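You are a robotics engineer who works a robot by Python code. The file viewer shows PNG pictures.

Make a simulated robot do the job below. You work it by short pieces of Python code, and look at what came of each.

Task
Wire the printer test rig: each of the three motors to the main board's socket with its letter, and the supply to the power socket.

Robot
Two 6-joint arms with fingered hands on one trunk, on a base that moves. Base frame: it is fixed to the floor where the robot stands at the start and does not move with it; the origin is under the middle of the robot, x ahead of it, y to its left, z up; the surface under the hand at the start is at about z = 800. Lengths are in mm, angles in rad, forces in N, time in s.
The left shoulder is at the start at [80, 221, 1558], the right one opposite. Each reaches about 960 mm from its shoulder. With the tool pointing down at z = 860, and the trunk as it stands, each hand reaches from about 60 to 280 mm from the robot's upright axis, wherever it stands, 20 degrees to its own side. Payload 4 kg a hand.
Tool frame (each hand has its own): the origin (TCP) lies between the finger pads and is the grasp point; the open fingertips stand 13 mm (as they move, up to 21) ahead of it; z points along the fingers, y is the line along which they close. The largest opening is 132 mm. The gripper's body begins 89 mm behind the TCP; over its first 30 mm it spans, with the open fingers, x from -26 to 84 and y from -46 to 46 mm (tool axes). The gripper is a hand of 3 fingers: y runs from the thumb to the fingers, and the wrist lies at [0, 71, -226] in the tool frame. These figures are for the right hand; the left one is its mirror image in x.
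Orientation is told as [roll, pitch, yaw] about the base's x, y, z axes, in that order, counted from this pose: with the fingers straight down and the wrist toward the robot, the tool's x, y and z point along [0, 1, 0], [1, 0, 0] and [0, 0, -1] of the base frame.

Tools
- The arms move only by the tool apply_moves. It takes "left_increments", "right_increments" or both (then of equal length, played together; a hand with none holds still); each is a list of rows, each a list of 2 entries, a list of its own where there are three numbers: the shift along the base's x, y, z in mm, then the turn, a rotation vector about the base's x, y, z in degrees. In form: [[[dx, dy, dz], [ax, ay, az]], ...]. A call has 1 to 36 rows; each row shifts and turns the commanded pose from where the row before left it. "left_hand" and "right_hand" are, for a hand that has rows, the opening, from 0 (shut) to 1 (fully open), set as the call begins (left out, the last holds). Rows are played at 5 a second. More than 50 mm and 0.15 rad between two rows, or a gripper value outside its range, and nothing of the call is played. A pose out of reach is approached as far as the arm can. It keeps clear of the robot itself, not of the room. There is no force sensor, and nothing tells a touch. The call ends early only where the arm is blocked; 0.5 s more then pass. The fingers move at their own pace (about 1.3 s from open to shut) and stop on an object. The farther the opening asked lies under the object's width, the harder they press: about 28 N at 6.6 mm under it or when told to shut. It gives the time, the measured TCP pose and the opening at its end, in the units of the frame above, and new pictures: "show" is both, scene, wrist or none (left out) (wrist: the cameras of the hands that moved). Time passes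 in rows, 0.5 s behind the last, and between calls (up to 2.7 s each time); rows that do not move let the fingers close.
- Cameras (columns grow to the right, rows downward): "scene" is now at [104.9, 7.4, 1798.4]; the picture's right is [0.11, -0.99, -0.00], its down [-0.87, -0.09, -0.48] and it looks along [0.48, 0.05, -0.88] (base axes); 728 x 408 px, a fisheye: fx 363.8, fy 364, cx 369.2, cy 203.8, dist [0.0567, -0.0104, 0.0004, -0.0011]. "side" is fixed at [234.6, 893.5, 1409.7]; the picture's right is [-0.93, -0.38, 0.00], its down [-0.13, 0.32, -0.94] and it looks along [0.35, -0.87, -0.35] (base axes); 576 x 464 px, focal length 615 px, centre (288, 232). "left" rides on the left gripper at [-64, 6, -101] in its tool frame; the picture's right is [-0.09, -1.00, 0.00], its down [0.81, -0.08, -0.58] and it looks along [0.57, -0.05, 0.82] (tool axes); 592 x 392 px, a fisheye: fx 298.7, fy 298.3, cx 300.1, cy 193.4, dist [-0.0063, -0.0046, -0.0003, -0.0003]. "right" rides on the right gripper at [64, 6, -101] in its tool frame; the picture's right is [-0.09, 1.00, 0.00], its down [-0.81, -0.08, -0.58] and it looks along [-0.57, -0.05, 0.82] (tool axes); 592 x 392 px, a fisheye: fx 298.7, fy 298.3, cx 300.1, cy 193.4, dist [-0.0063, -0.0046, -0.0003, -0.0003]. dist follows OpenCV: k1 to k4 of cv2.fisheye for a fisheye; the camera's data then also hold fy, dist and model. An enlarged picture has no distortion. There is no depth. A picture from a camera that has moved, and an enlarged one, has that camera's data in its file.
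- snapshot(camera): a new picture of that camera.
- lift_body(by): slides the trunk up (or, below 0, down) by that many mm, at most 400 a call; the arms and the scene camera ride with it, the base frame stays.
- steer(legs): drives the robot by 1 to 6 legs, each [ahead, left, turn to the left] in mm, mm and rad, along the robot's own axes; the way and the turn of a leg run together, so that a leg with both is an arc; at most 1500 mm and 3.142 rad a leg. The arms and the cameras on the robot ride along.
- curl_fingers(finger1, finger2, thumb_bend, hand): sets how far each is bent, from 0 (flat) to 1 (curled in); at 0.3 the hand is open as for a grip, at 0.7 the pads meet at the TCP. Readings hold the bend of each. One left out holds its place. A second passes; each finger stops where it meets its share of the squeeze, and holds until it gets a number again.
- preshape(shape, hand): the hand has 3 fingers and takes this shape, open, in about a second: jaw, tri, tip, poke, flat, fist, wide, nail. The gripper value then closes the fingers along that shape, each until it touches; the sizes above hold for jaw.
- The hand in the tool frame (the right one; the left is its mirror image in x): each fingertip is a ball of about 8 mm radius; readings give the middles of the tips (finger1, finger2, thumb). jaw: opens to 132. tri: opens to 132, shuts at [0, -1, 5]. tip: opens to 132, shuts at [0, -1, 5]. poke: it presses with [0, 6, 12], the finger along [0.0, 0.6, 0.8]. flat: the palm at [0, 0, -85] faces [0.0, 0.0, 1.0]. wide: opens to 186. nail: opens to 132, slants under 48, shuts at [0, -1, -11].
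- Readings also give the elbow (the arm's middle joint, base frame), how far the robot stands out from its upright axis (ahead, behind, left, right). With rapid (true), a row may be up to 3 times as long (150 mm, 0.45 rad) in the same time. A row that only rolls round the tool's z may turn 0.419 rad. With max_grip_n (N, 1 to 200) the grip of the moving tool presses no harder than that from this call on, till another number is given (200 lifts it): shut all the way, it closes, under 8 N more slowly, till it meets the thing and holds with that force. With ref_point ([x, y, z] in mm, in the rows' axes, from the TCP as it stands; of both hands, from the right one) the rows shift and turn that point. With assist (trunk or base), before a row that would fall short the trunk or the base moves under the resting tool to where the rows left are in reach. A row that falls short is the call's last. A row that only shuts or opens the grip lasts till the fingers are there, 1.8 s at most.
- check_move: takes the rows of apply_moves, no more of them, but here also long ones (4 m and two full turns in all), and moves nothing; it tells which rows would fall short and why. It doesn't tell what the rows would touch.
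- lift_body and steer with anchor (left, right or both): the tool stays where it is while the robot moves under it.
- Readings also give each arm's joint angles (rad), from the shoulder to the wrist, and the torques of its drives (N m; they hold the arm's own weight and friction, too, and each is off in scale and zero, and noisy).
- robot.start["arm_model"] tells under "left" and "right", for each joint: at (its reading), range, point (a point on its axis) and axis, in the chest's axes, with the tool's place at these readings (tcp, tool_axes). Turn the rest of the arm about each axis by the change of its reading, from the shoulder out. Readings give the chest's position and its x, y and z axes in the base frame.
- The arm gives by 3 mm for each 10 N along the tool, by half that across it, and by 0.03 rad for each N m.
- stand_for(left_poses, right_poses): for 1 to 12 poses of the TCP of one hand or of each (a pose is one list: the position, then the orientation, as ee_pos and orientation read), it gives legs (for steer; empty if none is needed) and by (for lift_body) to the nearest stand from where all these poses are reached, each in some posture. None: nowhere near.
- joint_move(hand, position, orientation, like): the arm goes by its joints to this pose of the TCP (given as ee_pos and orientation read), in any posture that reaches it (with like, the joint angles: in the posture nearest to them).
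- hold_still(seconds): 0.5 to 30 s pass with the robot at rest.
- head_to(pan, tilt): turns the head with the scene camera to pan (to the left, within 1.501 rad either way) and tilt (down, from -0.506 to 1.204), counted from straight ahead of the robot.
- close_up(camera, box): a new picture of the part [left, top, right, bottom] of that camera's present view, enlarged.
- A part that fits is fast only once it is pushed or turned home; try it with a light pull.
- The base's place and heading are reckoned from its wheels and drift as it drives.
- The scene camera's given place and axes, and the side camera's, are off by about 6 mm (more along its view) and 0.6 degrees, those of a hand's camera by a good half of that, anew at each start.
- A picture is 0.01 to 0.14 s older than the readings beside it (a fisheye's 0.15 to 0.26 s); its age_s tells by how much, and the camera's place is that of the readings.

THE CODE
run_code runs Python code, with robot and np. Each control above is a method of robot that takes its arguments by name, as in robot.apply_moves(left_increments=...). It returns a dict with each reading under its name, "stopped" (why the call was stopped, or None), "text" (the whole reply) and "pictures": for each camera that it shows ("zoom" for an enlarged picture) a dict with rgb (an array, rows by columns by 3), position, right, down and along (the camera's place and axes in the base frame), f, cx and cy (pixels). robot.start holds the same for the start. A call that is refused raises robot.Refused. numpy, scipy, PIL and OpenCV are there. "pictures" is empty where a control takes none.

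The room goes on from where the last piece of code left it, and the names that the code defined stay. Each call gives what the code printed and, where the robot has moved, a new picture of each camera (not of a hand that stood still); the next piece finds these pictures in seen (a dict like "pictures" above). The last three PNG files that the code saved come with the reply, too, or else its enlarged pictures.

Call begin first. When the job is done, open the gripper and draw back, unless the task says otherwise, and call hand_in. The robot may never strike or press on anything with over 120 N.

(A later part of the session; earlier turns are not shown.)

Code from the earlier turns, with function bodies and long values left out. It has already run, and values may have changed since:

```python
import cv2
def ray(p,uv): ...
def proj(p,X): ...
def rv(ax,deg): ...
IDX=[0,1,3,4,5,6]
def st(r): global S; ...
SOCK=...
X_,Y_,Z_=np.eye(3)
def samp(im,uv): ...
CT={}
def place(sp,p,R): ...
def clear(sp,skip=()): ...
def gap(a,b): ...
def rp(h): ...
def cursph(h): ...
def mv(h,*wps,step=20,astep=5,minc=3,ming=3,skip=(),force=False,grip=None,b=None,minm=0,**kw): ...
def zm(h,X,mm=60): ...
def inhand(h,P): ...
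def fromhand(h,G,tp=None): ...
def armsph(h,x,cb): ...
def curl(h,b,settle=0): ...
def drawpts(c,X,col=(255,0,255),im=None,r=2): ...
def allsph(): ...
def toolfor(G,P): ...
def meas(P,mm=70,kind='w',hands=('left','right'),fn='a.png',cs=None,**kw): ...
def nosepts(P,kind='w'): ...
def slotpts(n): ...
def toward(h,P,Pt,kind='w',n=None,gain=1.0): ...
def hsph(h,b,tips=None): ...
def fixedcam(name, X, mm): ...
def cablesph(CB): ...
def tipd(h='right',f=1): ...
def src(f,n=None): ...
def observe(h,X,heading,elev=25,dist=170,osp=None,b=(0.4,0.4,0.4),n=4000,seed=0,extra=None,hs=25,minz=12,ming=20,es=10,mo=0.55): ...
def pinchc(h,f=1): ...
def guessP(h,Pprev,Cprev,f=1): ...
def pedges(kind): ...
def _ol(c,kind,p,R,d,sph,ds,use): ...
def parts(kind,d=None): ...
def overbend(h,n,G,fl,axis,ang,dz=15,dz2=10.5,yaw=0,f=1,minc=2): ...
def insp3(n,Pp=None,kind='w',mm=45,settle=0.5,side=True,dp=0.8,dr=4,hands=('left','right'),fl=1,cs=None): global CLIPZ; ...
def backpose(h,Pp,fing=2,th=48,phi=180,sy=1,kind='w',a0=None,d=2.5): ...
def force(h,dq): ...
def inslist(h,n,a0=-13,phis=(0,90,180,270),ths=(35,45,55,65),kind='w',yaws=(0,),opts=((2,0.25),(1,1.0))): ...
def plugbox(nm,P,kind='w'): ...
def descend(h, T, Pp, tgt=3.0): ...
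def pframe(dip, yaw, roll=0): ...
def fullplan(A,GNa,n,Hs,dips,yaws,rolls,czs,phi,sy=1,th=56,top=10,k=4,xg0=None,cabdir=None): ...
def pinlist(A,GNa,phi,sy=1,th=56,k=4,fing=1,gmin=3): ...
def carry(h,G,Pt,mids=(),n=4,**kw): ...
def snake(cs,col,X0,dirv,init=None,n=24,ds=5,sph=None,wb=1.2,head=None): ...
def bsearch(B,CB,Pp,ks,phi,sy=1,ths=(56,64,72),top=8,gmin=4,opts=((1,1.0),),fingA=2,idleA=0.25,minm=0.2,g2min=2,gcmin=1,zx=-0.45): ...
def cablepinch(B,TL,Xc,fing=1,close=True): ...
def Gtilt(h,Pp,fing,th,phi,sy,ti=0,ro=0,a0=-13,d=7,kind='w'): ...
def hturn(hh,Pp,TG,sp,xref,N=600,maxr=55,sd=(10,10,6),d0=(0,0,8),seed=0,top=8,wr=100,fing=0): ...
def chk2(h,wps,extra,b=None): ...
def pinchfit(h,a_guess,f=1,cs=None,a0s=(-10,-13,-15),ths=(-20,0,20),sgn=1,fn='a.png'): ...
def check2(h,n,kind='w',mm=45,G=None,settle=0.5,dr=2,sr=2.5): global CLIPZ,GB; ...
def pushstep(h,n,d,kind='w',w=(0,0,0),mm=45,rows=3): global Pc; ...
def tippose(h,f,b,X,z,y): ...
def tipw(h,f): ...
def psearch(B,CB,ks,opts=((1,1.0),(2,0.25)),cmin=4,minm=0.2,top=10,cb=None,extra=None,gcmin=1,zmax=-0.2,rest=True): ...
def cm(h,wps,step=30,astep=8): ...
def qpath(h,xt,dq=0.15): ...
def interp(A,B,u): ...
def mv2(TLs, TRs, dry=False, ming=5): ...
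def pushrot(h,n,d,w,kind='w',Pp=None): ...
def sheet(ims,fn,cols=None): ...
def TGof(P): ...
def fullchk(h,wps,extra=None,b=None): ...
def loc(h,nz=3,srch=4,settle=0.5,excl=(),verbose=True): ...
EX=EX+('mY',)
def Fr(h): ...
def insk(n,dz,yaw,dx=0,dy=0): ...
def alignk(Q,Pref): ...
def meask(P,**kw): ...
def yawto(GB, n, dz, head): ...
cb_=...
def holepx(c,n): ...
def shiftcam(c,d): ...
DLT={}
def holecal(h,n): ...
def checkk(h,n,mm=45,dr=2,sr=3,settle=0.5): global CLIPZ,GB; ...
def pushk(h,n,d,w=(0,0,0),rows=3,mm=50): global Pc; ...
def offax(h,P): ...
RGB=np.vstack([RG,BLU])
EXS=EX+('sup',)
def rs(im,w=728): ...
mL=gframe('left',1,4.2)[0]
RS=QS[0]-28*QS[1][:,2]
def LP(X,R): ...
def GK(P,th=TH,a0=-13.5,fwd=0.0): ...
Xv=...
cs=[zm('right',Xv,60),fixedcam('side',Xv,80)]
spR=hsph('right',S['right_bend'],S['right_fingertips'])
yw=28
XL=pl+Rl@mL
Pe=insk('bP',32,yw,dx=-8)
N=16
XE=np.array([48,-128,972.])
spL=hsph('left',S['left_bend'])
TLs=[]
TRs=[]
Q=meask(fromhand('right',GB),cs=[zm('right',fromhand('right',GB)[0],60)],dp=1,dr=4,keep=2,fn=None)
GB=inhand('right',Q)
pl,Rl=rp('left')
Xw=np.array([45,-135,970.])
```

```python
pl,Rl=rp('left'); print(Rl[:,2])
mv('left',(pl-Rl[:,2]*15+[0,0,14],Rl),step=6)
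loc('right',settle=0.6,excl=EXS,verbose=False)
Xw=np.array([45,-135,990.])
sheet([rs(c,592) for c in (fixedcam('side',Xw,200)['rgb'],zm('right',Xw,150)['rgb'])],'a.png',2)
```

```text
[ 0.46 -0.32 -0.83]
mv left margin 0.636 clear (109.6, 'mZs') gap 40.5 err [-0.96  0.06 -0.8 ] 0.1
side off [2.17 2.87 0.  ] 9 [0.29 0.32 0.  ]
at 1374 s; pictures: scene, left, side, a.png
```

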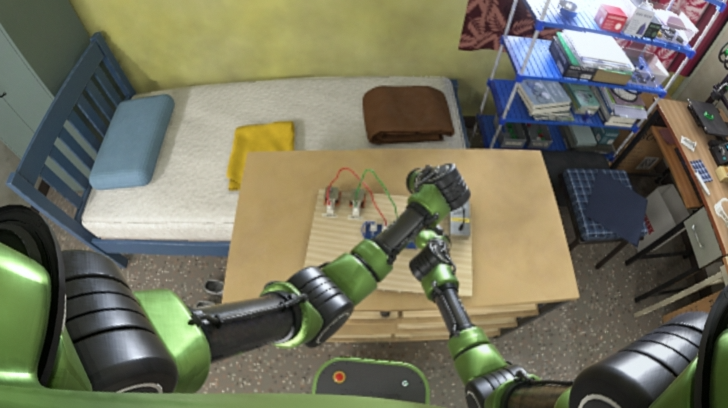

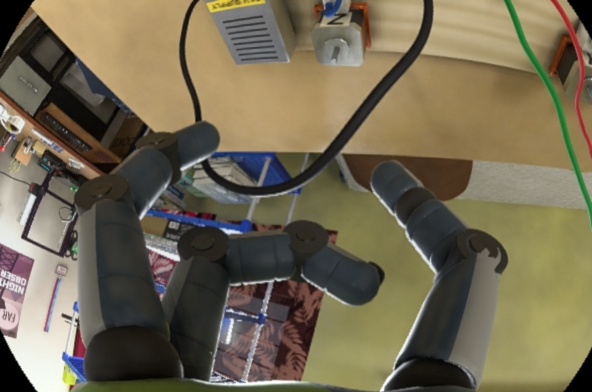

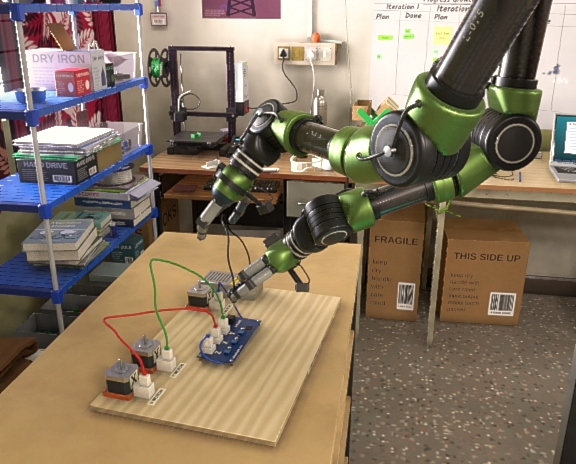

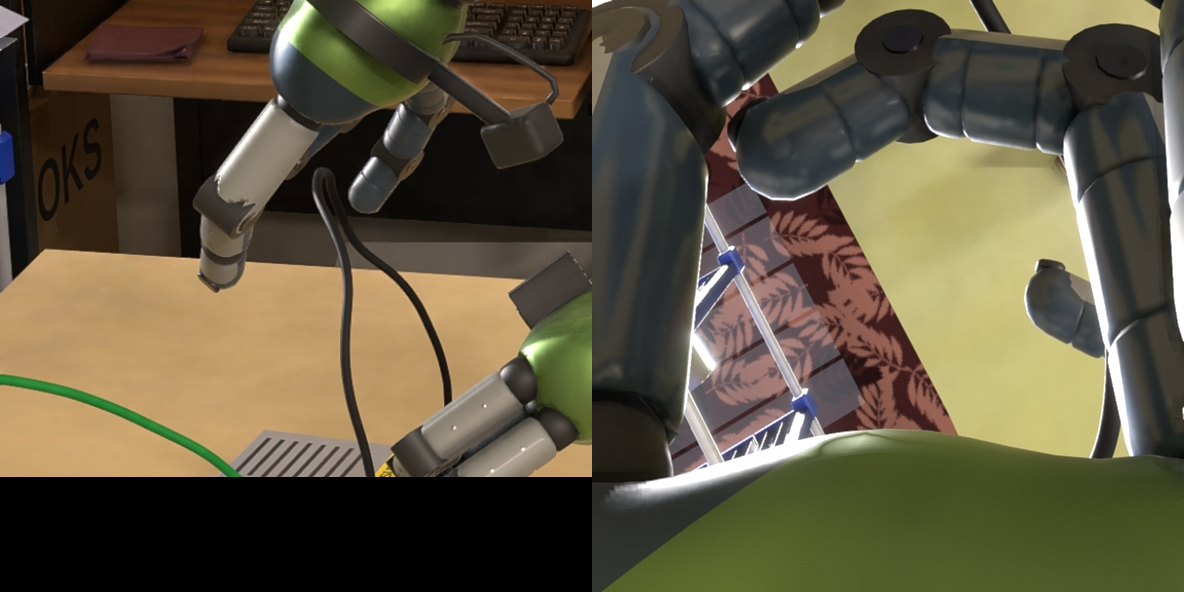

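```python
pl,Rl=rp('left')
mv('left',(pl+[-4,3,30],Rl),(pl+[-8,10,70],Rl),step=8)
loc('right',settle=1.0,excl=EXS,verbose=False); loc('left',settle=0,excl=EXS)
Xw=np.array([20,-140,950.])
Q=meask(fromhand('right',GB),cs=[zm('right',fromhand('right',GB)[0],60)],dp=1,dr=4,keep=2,fn=None); print(offax('right',Q)); im0=meas.ims[0]
cs=[fixedcam('side',Xw,240),zm('left',Xw,220),zm('right',Xw,220),fixedcam('scene',Xw,260)]
init=np.array([[-5,-76,930],[10,-90,975],[25,-120,1010],[30,-160,1005],[22,-200,960],[14,-222,910],RS],float)
KL=snake(cs,'k',Q[0]-28*Q[1][:,2],(0,0,1),init,n=68,sph=allsph()); print(np.round(KL[::4]).tolist())
sheet([rs(drawpts(c,KL[::2],(255,0,255)),592) for c in cs],'a.png',2)
```

```text
mv left margin 0.464 clear (132.2, 'mZs') gap 42.0 err [-1.57 -0.27  1.4 ] 0.1
loc left [  33.41 -113.9  1074.93] off [0. 0. 0.] n 0
multifit [np.float32(0.91), np.float32(0.91), np.float32(0.91), np.float32(0.91), np.float32(0.91), np.float32(0.91)] p [ -8.97 -74.46 868.49] w [0.862, 0.507, -0.011] a [-0.006, -0.01, -1.0] spread [0.04 0.02 0.01]
(-1.84, [[0.3, -11.5, -13.6], [3.4, 11.0, -12.9]])
side off [2.2  2.87 0.  ] 9 [0.28 0.33 0.  ]
scene off [ 6.74 -5.23  0.  ] 1 [0. 0. 0.]
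snake cost 128.1 visible 161
[[-9.0, -74.0, 896.0], [-8.0, -76.0, 917.0], [-4.0, -75.0, 937.0], [1.0, -76.0, 958.0], [3.0, -84.0, 978.0], [8.0, -96.0, 996.0], [21.0, -109.0, 1008.0], [34.0, -126.0, 1012.0], [40.0, -148.0, 1013.0], [40.0, -169.0, 1005.0], [36.0, -182.0, 986.0], [35.0, -193.0, 968.0], [29.0, -204.0, 951.0], [21.0, -212.0, 935.0], [14.0, -218.0, 917.0], [10.0, -222.0, 897.0], [9.0, -221.0, 877.0]]
at 1378 s; pictures: scene, left, side, a.png
```

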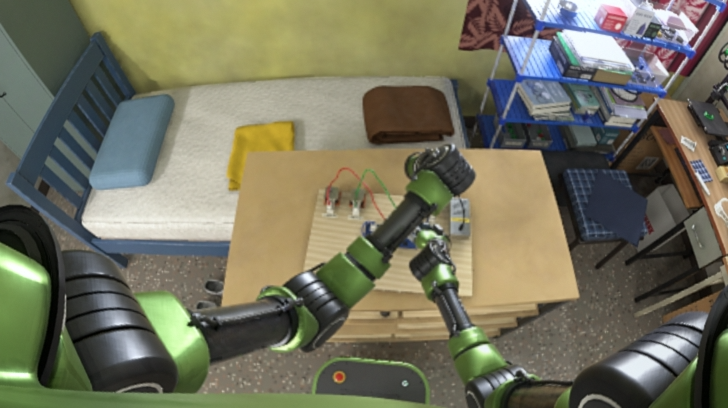

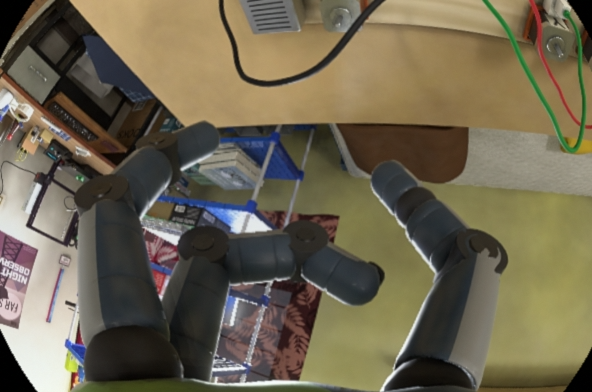

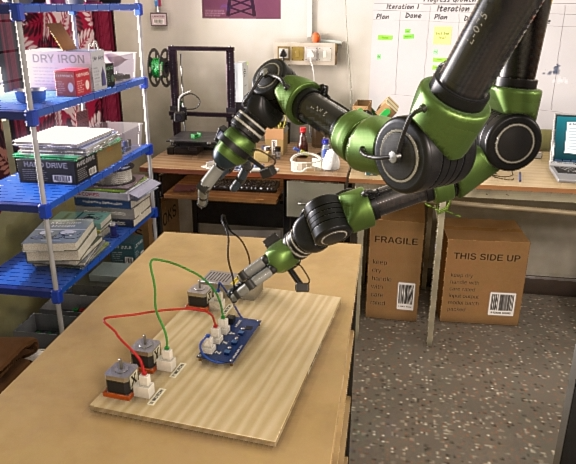

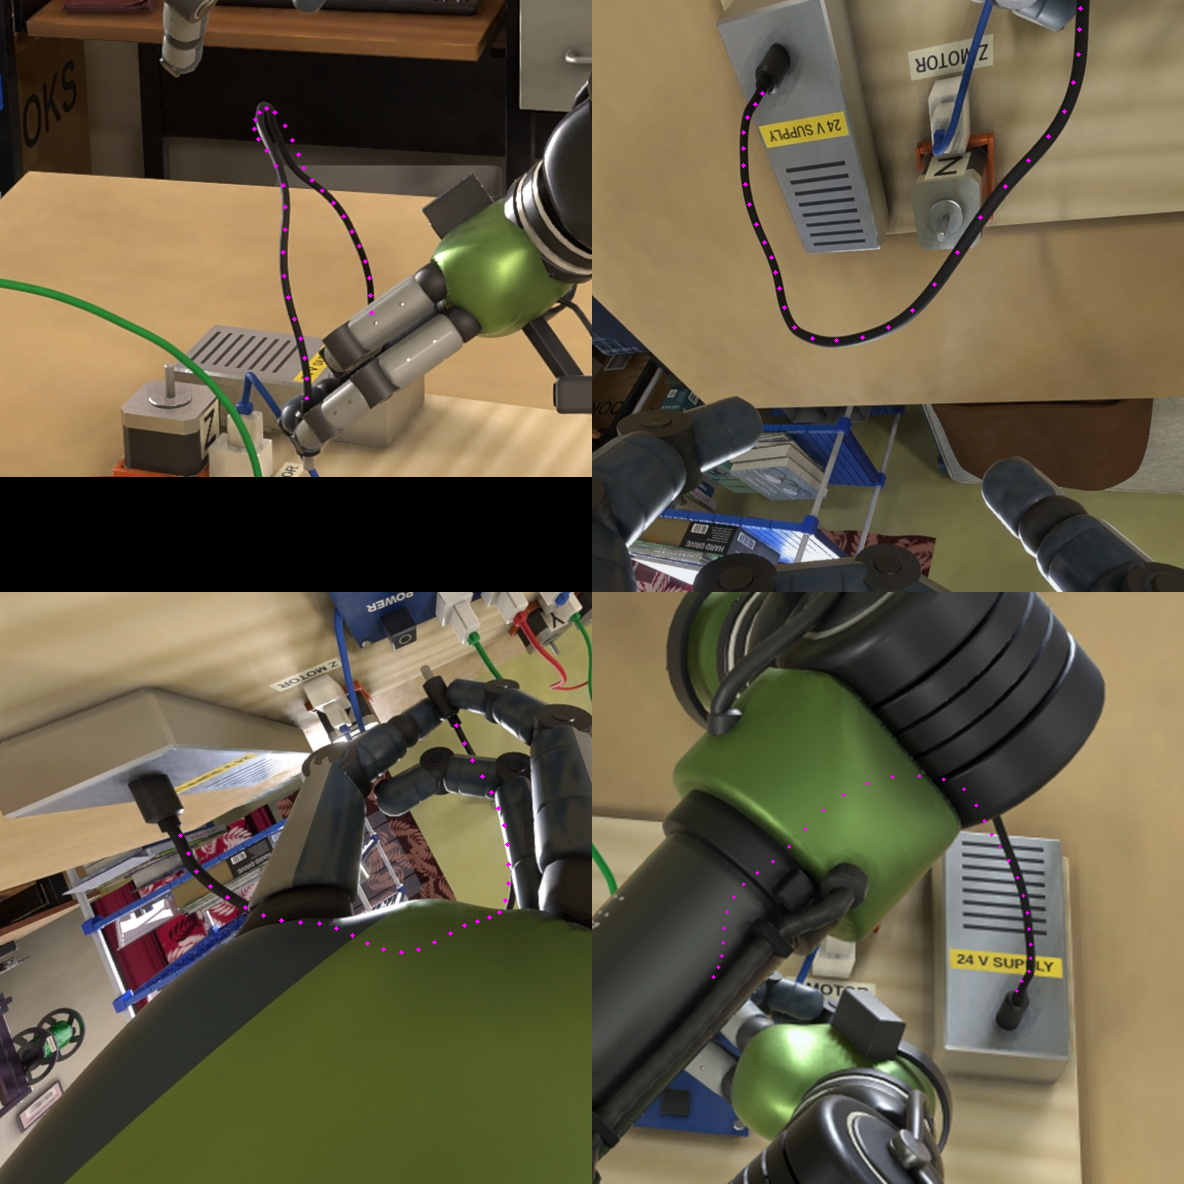

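```python
GB=inhand('right',Q)
for f in (holecal,checkk,pushk,toward,Fr): src(f)
KS=cablesph(KL); KS2=KS.copy(); KS2[:,2]-=np.linspace(30,0,len(KS))
Pi=insk('bP',11,yw); Ti=toolfor(GB,Pi); osp=place(spR,*Ti); pts=np.vstack([nosepts(Pi,'k'),slotpts('bP')[::4]])
v=Ti[0]+Ti[1]@CT['right']-SOCK['bP']; print('right cam',np.degrees(np.arctan2(v[1],v[0])),np.degrees(np.arcsin(v[2]/np.linalg.norm(v))),np.linalg.norm(v))
osp2=np.vstack([osp,cursph('right'),armsph('right',np.array(S['right_joint angles'])[IDX],cb_())])
obs_={}
for hd,el in ((125,24),(135,24)):
    try:
        o=observe('left',pts,hd,el,170,osp=osp,extra=np.vstack([KS,KS2,RGB,osp2]),b=(0.66,1.0,0.67),n=5000,hs=10,es=6,ming=18,mo=0.3); print(o[0],o[0]+o[1]@CT['left'],o[1][:,2]); obs_[hd]=o
    except Exception as e: print(hd,e)
print(np.round(np.array(S['left_joint angles'])[IDX],2))
```

```text
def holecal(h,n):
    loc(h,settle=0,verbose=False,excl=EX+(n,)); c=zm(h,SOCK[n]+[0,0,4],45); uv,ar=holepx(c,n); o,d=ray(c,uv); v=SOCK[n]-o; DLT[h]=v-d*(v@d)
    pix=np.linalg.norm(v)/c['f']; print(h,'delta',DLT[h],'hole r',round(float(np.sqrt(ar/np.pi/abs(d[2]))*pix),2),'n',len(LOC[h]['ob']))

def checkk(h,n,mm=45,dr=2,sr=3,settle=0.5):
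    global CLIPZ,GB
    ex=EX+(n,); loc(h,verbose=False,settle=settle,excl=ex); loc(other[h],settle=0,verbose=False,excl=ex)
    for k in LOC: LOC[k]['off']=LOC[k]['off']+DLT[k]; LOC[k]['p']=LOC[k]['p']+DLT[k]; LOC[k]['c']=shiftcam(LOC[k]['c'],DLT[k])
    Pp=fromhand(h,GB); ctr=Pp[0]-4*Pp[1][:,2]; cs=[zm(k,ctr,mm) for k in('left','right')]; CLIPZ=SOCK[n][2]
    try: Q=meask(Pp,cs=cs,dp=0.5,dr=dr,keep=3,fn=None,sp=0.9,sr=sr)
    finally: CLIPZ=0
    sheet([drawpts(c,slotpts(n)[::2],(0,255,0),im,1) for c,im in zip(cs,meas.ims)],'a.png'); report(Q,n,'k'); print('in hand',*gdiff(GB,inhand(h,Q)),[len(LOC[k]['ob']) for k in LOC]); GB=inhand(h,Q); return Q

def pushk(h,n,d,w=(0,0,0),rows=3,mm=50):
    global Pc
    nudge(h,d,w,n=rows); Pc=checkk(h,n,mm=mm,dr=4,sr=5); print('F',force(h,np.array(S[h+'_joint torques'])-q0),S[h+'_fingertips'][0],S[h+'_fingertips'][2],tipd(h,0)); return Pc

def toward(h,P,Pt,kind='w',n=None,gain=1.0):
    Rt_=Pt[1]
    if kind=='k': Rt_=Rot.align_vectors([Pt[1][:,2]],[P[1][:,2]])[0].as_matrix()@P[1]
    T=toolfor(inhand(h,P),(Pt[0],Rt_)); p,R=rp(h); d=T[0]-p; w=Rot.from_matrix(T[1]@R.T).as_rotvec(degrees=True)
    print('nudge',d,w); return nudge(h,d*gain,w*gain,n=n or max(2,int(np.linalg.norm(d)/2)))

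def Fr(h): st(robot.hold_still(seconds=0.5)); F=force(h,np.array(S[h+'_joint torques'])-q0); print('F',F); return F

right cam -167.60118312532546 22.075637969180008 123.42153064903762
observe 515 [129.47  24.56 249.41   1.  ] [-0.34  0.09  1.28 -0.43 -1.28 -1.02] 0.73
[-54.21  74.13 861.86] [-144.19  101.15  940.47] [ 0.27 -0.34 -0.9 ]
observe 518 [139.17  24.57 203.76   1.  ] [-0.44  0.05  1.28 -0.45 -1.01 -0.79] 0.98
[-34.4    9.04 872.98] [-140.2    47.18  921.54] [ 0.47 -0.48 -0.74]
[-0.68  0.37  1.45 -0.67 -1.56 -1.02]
at 1378 s; pictures: none, as the robot has not moved
```

```python
cands=[]
for sd in (1,2,3):
    o=observe('left',pts,124,24,160,osp=osp,extra=np.vstack([KS,KS2,RGB,osp2]),b=(0.66,1.0,0.67),n=6000,hs=8,es=5,ming=14,minz=14,mo=0.3,seed=sd); print(o[0],o[0]+o[1]@CT['left'],o[1][:,2]); cands.append(o)
```

```text
observe 427 [126.24  22.98 232.26   1.  ] [-0.53 -0.03  1.29 -1.19 -0.98 -0.51] 0.99
[-10.43  64.54 907.37] [-126.39   98.49  927.5 ] [ 0.72 -0.2  -0.66]
observe 448 [129.21  24.13 240.41   1.  ] [-0.46  0.18  1.09 -0.72 -1.36 -1.01] 0.65
[-53.6   83.74 847.83] [-138.69   96.03  935.09] [ 0.22 -0.07 -0.97]
observe 405 [124.23  26.23 240.75   1.  ] [-0.28  0.15  1.2  -0.37 -1.33 -0.92] 0.68
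[-29.72  90.48 863.29] [-121.45  104.58  943.23] [ 0.31 -0.33 -0.89]
at 1378 s; pictures: none, as the robot has not moved
```

```python
o=cands[0]; bl=[0.66,1.0,0.67]; Tt=(o[0]+[-12,0,4],o[1]); p,R=rp('left')
AR=armsph('right',np.array(S['right_joint angles'])[IDX],cb_())
wl=[(np.array([-10,-50,1075.]),interp((p,R),Tt,0.2)[1]),(np.array([-45,30,1030.]),interp((p,R),Tt,0.6)[1]),(np.array([-45,62,950.]),Tt[1]),Tt]
r_=fullchk('left',wl,np.vstack([RGB,KS]),b=bl); r2=fullchk('left',wl,AR,b=bl); cm('left',wl)
if r_[0]>0.2 and r_[1]>-0.33 and r_[3]>20 and r_[4]>15 and r2[4]>25:
    curl('left',[0.66,None,0.67],0.5)
    mv('left',*wl,step=22,astep=6)
    loc('left',excl=EXS); loc('right',settle=0,excl=EXS)
    sheet([zm(h,SOCK['bP']+[0,0,15],80)['rgb'] for h in ('left','right')],'a.png',2)
```

```text
full left margin 0.45 sh -0.14 clear (36.3, 'loopZ') gap arms 39.0 gap extra 45.5 [-0.55 -0.06  1.34 -1.18 -1.   -0.52]
full left margin 0.45 sh -0.14 clear (36.3, 'loopZ') gap arms 39.0 gap extra 45.4 [-0.55 -0.06  1.34 -1.18 -1.   -0.52]
12 every row is in reach
left fingertips at the last pose, as now bent (base frame): [[696.0, 44.0, 897.0], [687.0, 105.0, 952.0], [720.0, 122.0, 913.0]]
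curl left [0.66, 1.0, 0.67] [[-12.5, 15.0, 5.0], [12.1, -20.6, -43.6], [0.1, -14.3, 3.9]]
mv left margin 0.455 clear (36.3, 'loopZ') gap 39.0 err [ 1.76 -0.32 -0.18] 0.5
loc left [-20.47  64.89 912.56] off [0.71 0.19 1.68] n 12
loc right [ -5.69 -74.52 888.14] off [0.54 2.22 0.71] n 6
at 1384 s; pictures: scene, left, side, a.png
```

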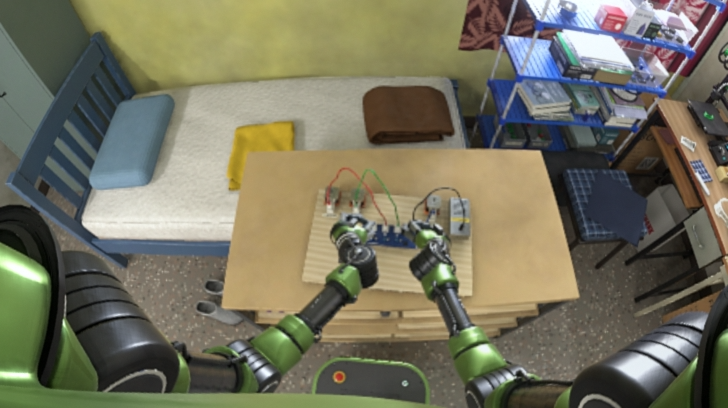

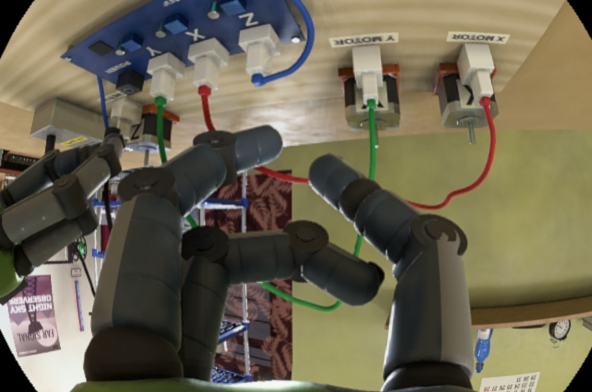

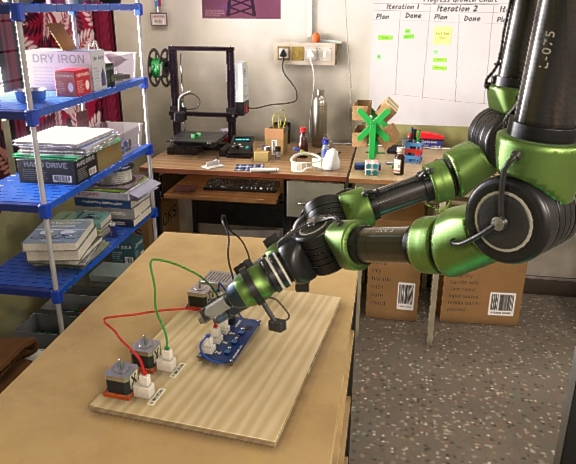

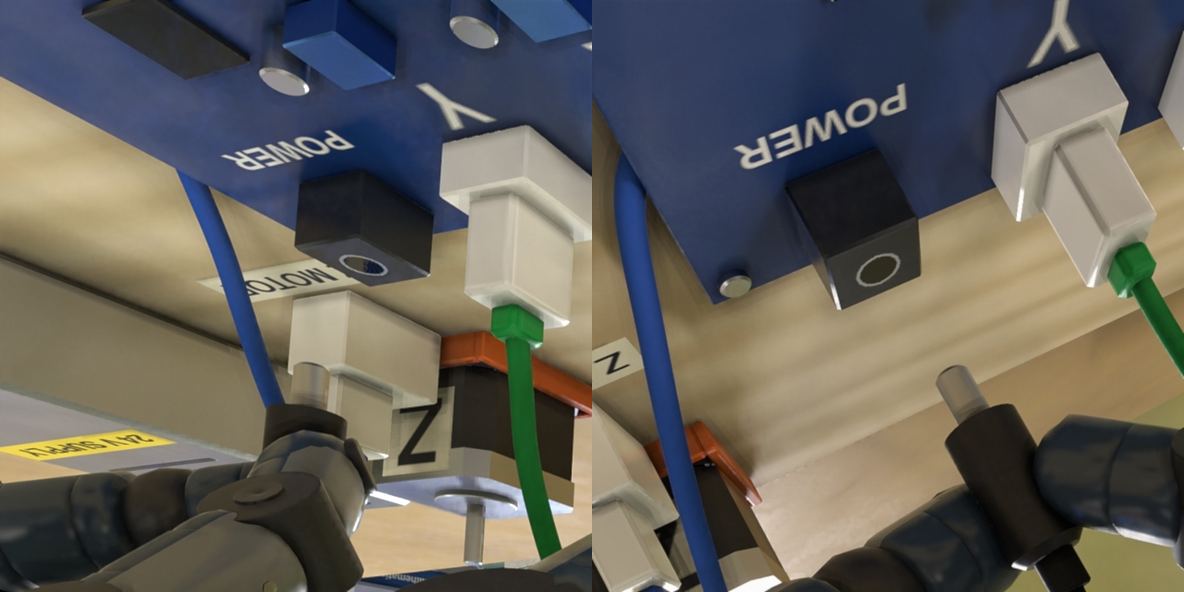

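```python
src(holepx); src(slotpts)
Q=meask(fromhand('right',GB),cs=[zm(h,fromhand('right',GB)[0],50) for h in ('left','right')],dp=1,dr=3,keep=2,fn=None); GB=inhand('right',Q); print(offax('right',Q))
mv('right',*carry('right',GB,insk('bP',19,yw),n=3),step=4)
loc('right',excl=EXS+('bP',)); loc('left',settle=0,excl=EXS+('bP',))
cs=[zm(h,SOCK['bP']+[0,0,4],45) for h in ('left','right')]
sheet([drawpts(c,slotpts('bP')[::2],(0,255,0),None,1) for c in cs],'a.png',2)
```

```text
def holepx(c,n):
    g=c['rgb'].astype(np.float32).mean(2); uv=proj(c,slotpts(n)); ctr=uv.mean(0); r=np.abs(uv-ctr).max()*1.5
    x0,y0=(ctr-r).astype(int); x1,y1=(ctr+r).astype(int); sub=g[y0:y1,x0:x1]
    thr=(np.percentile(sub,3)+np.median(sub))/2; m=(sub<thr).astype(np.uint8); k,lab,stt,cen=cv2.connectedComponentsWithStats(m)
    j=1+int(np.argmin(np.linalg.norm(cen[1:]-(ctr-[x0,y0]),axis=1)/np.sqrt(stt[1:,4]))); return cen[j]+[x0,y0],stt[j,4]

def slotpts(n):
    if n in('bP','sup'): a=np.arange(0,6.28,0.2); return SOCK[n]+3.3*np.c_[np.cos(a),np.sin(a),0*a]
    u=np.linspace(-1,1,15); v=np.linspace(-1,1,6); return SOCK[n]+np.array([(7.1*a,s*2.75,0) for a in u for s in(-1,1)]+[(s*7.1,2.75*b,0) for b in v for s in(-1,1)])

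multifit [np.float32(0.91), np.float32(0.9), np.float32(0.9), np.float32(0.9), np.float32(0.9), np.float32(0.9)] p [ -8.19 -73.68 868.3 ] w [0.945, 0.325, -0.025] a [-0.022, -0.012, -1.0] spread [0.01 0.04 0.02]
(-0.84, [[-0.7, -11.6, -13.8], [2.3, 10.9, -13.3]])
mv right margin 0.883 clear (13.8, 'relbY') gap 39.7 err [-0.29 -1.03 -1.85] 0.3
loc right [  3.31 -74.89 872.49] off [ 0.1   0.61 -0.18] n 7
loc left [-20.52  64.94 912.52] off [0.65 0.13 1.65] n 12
at 1387 s; pictures: scene, right, side, a.png
```

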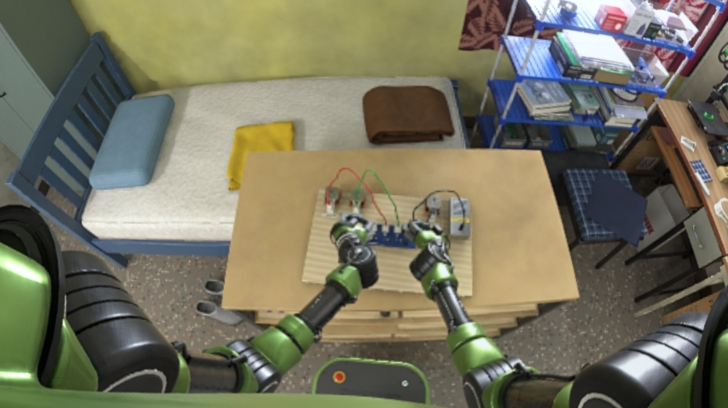

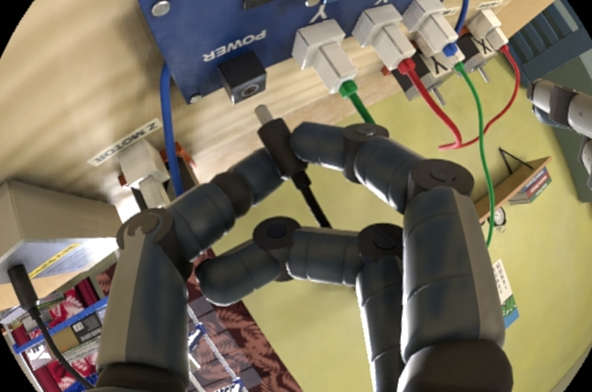

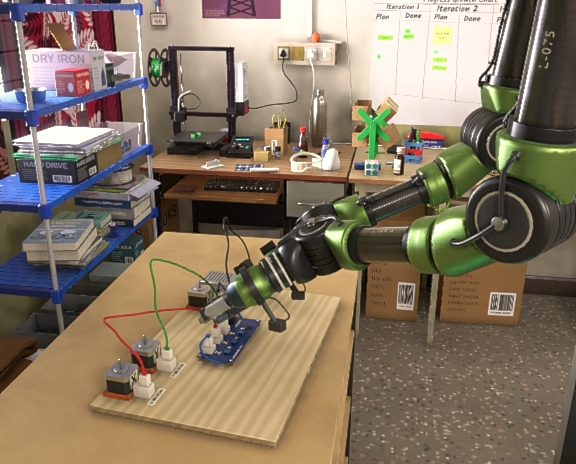

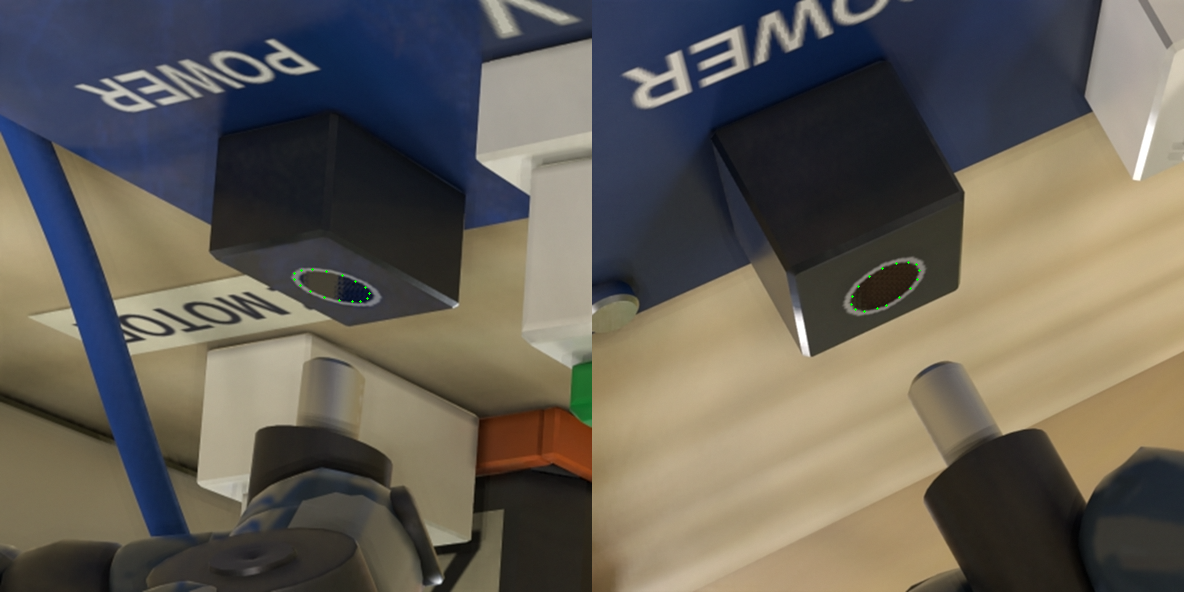

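```python
def ringcal(h,n):
    loc(h,settle=0,verbose=False,excl=EXS+(n,)); c=zm(h,SOCK[n]+[0,0,4],45); g=cv2.GaussianBlur(c['rgb'].astype(np.float32).min(2),(0,0),1.0)
    a=np.arange(0,6.28,0.1); uv=proj(c,SOCK[n]+3.6*np.c_[np.cos(a),np.sin(a),0*a]); best=None
    for du in np.arange(-12,12.1,0.5):
        for dv in np.arange(-12,12.1,0.5):
            s=np.minimum(samp(g,uv+[du,dv]),140).mean()
            if best is None or s>best[0]: best=(s,du,dv)
    u0=proj(c,SOCK[n][None])[0]+best[1:]; o,d=ray(c,u0); v=SOCK[n]-o; DLT[h]=v-d*(v@d); print(h,best,DLT[h])
ringcal('left','bP'); ringcal('right','bP')
EX0=EX; EX=EXS
Pc=checkk('right','bP'); print(offax('right',Pc))
```

```text
left (np.float32(130.36624), np.float64(4.5), np.float64(1.5)) [-1.66  0.97 -4.31]
right (np.float32(117.52469), np.float64(-0.5), np.float64(0.0)) [-0.24  0.27 -0.4 ]
multifit [np.float32(0.85), np.float32(0.85), np.float32(0.85), np.float32(0.85), np.float32(0.85), np.float32(0.85)] p [  0.12 -73.9  852.47] w [0.88, 0.475, 0.009] a [0.013, -0.005, -1.0] spread [0.02 0.   0.01]
tip-slot [0.25 0.01 8.3 ] seat gap 17.4 tilt x,y [ 0.75 -0.27] yaw 28.2
in hand [-0.86 -0.13 -0.25] [-0.49  0.74 -0.  ] [12, 7]
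(-1.84, [[0.3, -11.4, -13.6], [3.4, 11.1, -12.9]])
at 1387 s; pictures: scene, side, a.png
```

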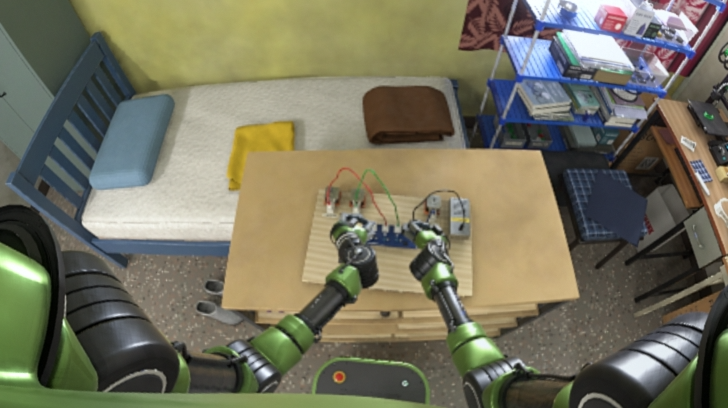

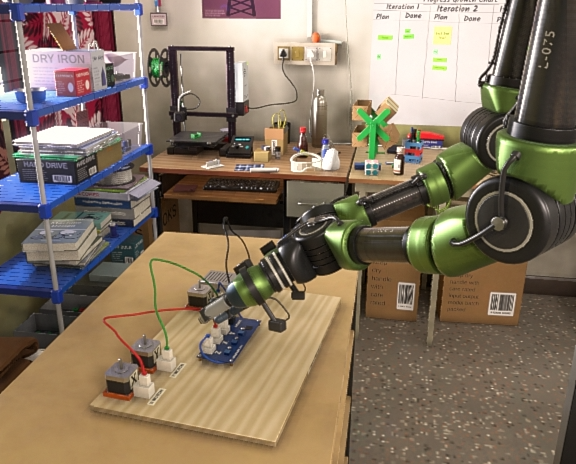

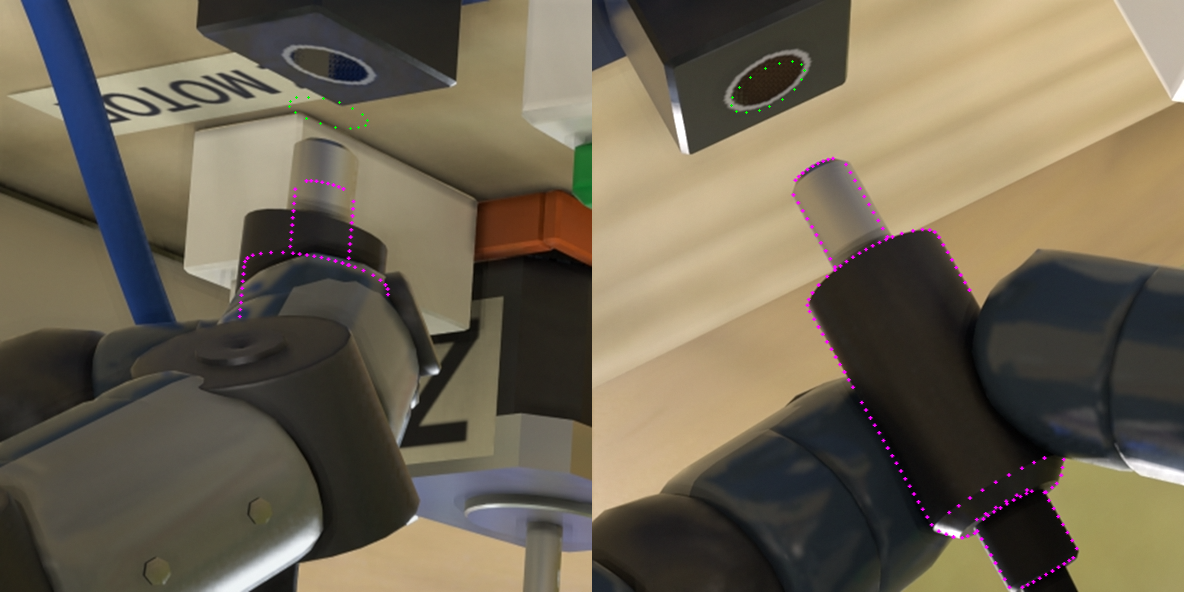

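```python
def ringcal(h,n):
    loc(h,settle=0,verbose=False,excl=EXS+(n,)); c=zm(h,SOCK[n]+[0,0,4],45); g=cv2.GaussianBlur(c['rgb'].astype(np.float32).min(2),(0,0),1.0)
    a=np.arange(0,6.28,0.1); uv=proj(c,SOCK[n]+3.6*np.c_[np.cos(a),np.sin(a),0*a]); best=None
    for du in np.arange(-12,12.1,0.5):
        for dv in np.arange(-12,12.1,0.5):
            s=np.minimum(samp(g,uv+[du,dv]),160).mean()
            if best is None or s>best[0]: best=(s,du,dv)
    u0=proj(c,np.array([SOCK[n],SOCK[n]]))[0]+np.array(best[1:]); o,d=ray(c,u0); v=SOCK[n]-o; DLT[h]=v-d*(v@d); print(h,best,DLT[h])
ringcal('left','bP'); ringcal('right','bP')
Pc=checkk('right','bP'); Pc=checkk('right','bP'); print(offax('right',Pc))
```

```text
left (np.float32(115.68906), np.float64(5.0), np.float64(1.5)) [-0.35 -0.26 -0.02]
right (np.float32(111.53724), np.float64(-0.5), np.float64(0.0)) [-0.    0.04  0.02]
multifit [np.float32(0.92), np.float32(0.92), np.float32(0.92), np.float32(0.92), np.float32(0.92), np.float32(0.92)] p [  0.2  -74.2  852.86] w [0.889, 0.458, 0.008] a [0.011, -0.005, -1.0] spread [0.01 0.01 0.  ]
tip-slot [ 0.32 -0.28  8.7 ] seat gap 17.8 tilt x,y [ 0.66 -0.27] yaw 28.2
in hand [-0.13 -0.02 -0.02] [ 0.04 -0.08 -0.  ] [12, 7]
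multifit [np.float32(0.92), np.float32(0.92), np.float32(0.92), np.float32(0.92), np.float32(0.92), np.float32(0.92)] p [  0.21 -74.21 852.86] w [0.89, 0.455, 0.007] a [0.011, -0.005, -1.0] spread [0.01 0.   0.  ]
tip-slot [ 0.32 -0.3   8.69] seat gap 17.79 tilt x,y [ 0.63 -0.31] yaw 28.2
in hand [0.   0.02 0.01] [-0.02 -0.04  0.  ] [12, 7]
(-1.93, [[0.4, -11.4, -13.6], [3.5, 11.1, -12.9]])
at 1388 s; pictures: scene, side, a.png
```

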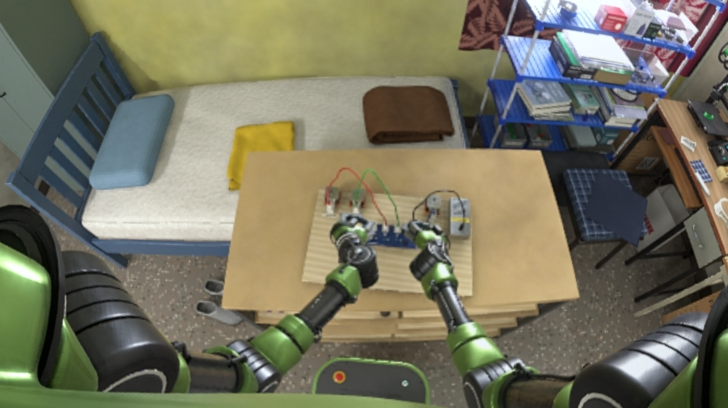

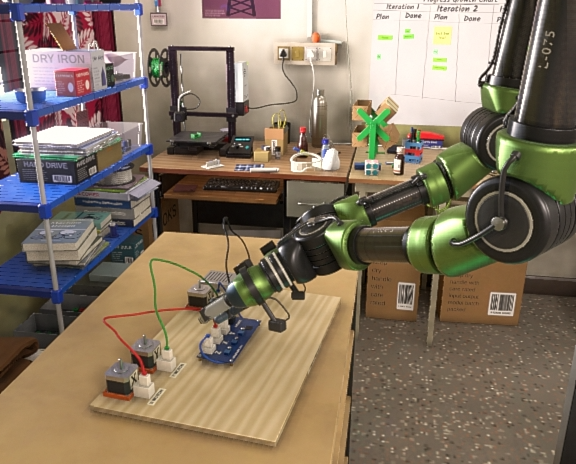

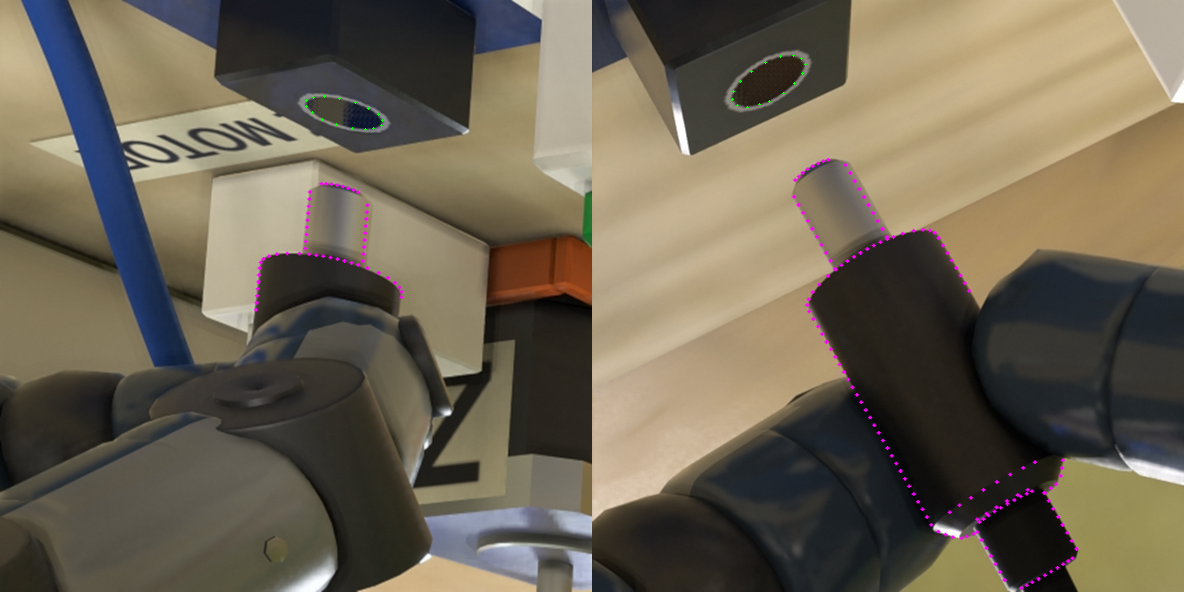

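```python
toward('right',Pc,insk('bP',10.7,0),kind='k')
Pc=checkk('right','bP',mm=45)
```

```text
nudge [-0.01  0.15 -7.13] [0.31 0.63 0.  ]
multifit [np.float32(0.93), np.float32(0.93), np.float32(0.93), np.float32(0.93), np.float32(0.92), np.float32(0.92)] p [  0.01 -74.18 845.41] w [0.888, 0.46, 0.009] a [0.009, 0.003, -1.0] spread [0.   0.01 0.01]
tip-slot [ 0.1  -0.19  1.25] seat gap 10.35 tilt x,y [0.49 0.18] yaw 28.1
in hand [0.15 0.01 0.  ] [-0.11  0.44 -0.  ] [12, 6]
at 1390 s; pictures: scene, right, side, a.png
```

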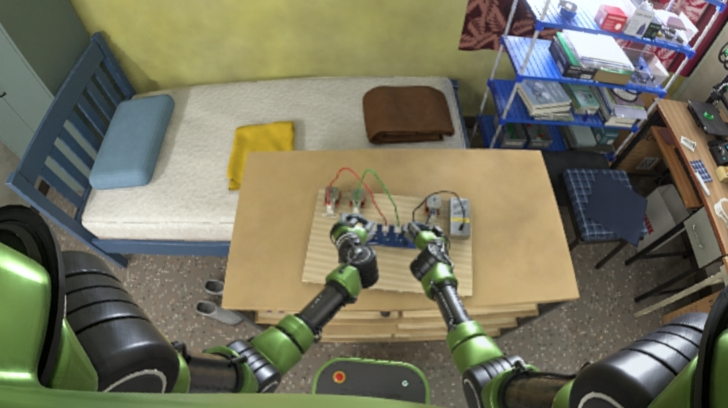

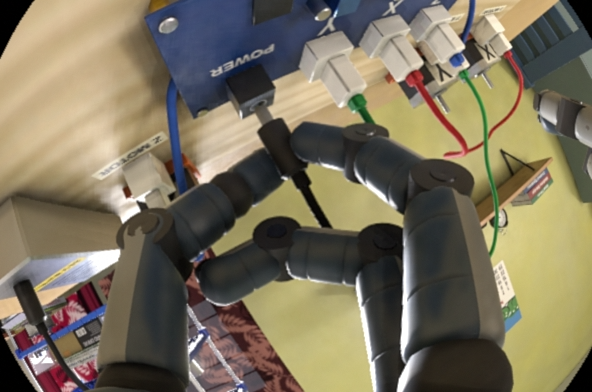

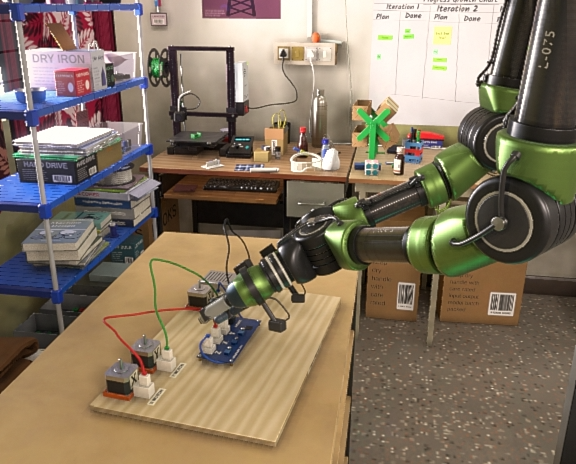

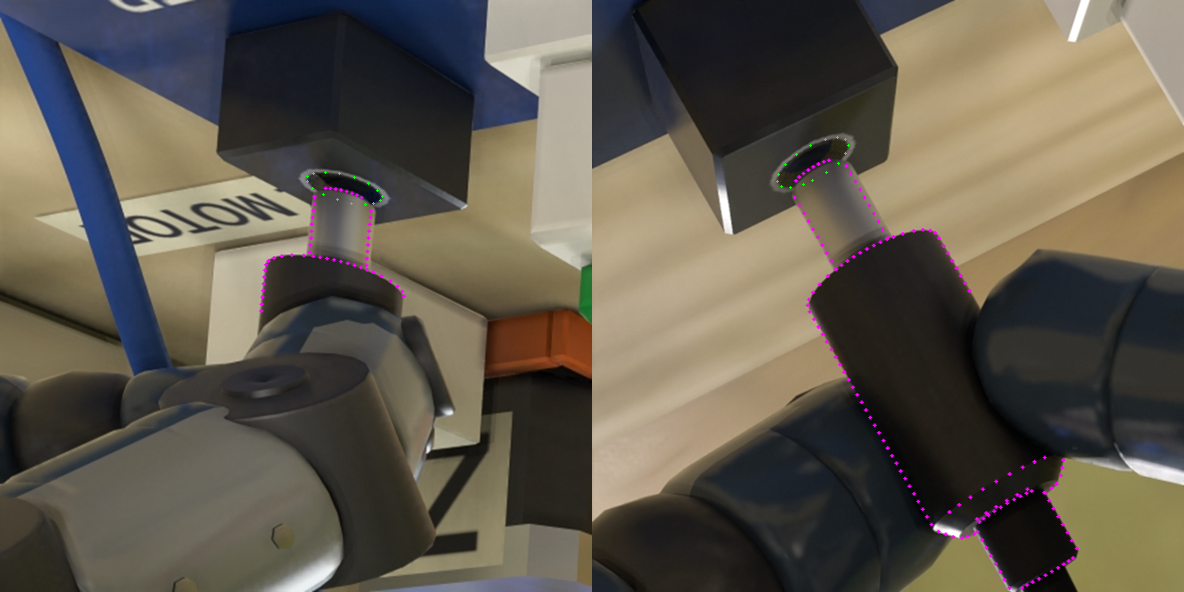

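```python
q0=np.array(S['right_joint torques'])
pushk('right','bP',(-0.1,0.15,-4.0)); print(offax('right',Pc))
```

```text
multifit [np.float32(0.91), np.float32(0.91), np.float32(0.91), np.float32(0.91), np.float32(0.91), np.float32(0.91)] p [ -1.02 -73.01 843.76] w [0.888, 0.458, 0.053] a [0.122, -0.121, -0.985] spread [0.01 0.02 0.02]
tip-slot [ 0.1  -0.16 -0.27] seat gap 8.69 tilt x,y [ 6.98 -6.95] yaw 28.5
in hand [-1.2  -1.85 -1.95] [-9.48  2.39 -0.2 ] [12, 7]
F [ 0.78 -1.5  -0.06] [12.1, 8.8, 2.0] [0.4, -5.1, 0.5] 18.2
(-2.66, [[2.1, -7.5, -13.0], [3.5, 10.9, -13.4]])
at 1391 s; pictures: scene, right, side, a.png
```

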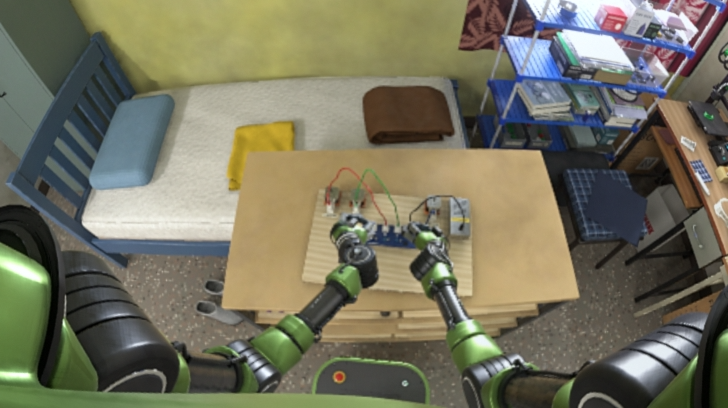

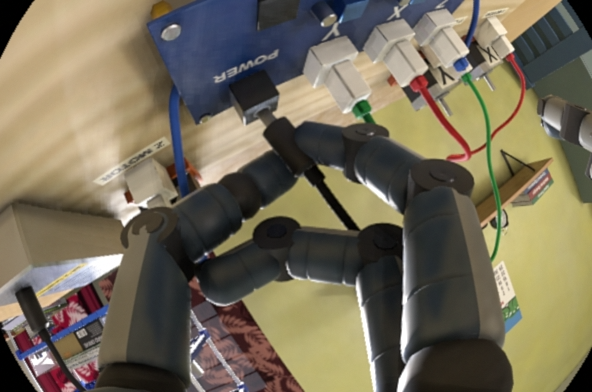

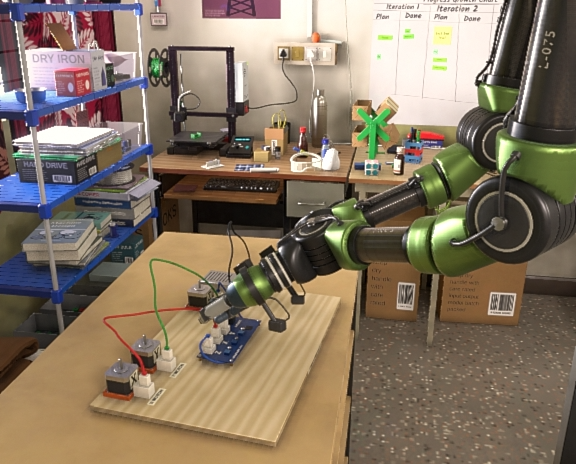

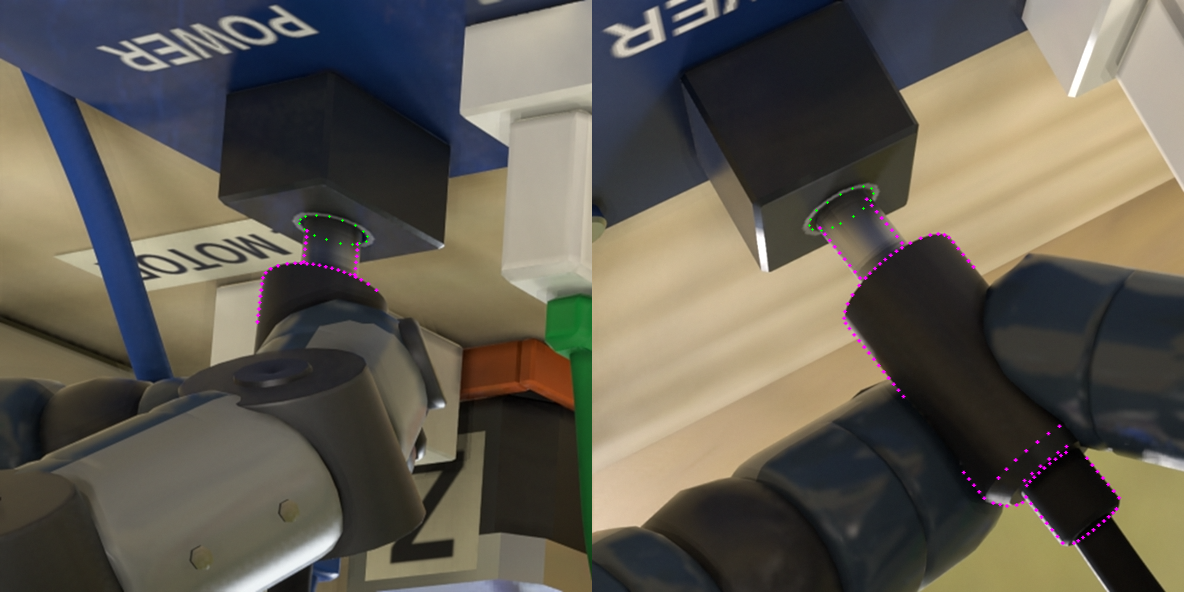

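```python
print(S['right_bend'],S['right_fingertips'])
Pc=checkk('right','bP',mm=50,dr=4,sr=5); print(offax('right',Pc),S['right_bend'],S['right_fingertips'],tipd('right',0)); print(force('right',np.array(S['right_joint torques'])-q0))
c=fixedcam('side',SOCK['bP']+[0,0,20],70)
sheet([meas.ims[0],meas.ims[1],rs(c['rgb'],592)],'a.png',3)
```

```text
[0.7, 1.0, 0.75] [[12.1, 8.8, 2.0], [-11.7, -20.9, -43.3], [0.4, -5.1, 0.5]]
multifit [np.float32(0.91), np.float32(0.91), np.float32(0.91), np.float32(0.91), np.float32(0.91), np.float32(0.91)] p [ -1.06 -73.04 843.72] w [0.829, 0.558, 0.03] a [0.118, -0.122, -0.986] spread [0.02 0.   0.01]
tip-slot [ 0.03 -0.19 -0.31] seat gap 8.66 tilt x,y [ 6.76 -6.98] yaw 28.5
in hand [-0.03 -0.01  0.04] [ 0.08 -0.22 -0.  ] [12, 7]
(-2.64, [[2.1, -7.5, -13.1], [3.5, 10.9, -13.5]]) [0.7, 1.0, 0.75] [[12.1, 8.8, 2.0], [-11.7, -20.9, -43.3], [0.4, -5.1, 0.5]] 18.2
[ 0.4  -1.85  0.27]
side off [2.22 2.65 0.  ] 7 [0.27 0.33 0.  ]
at 1392 s; pictures: scene, side, a.png
```

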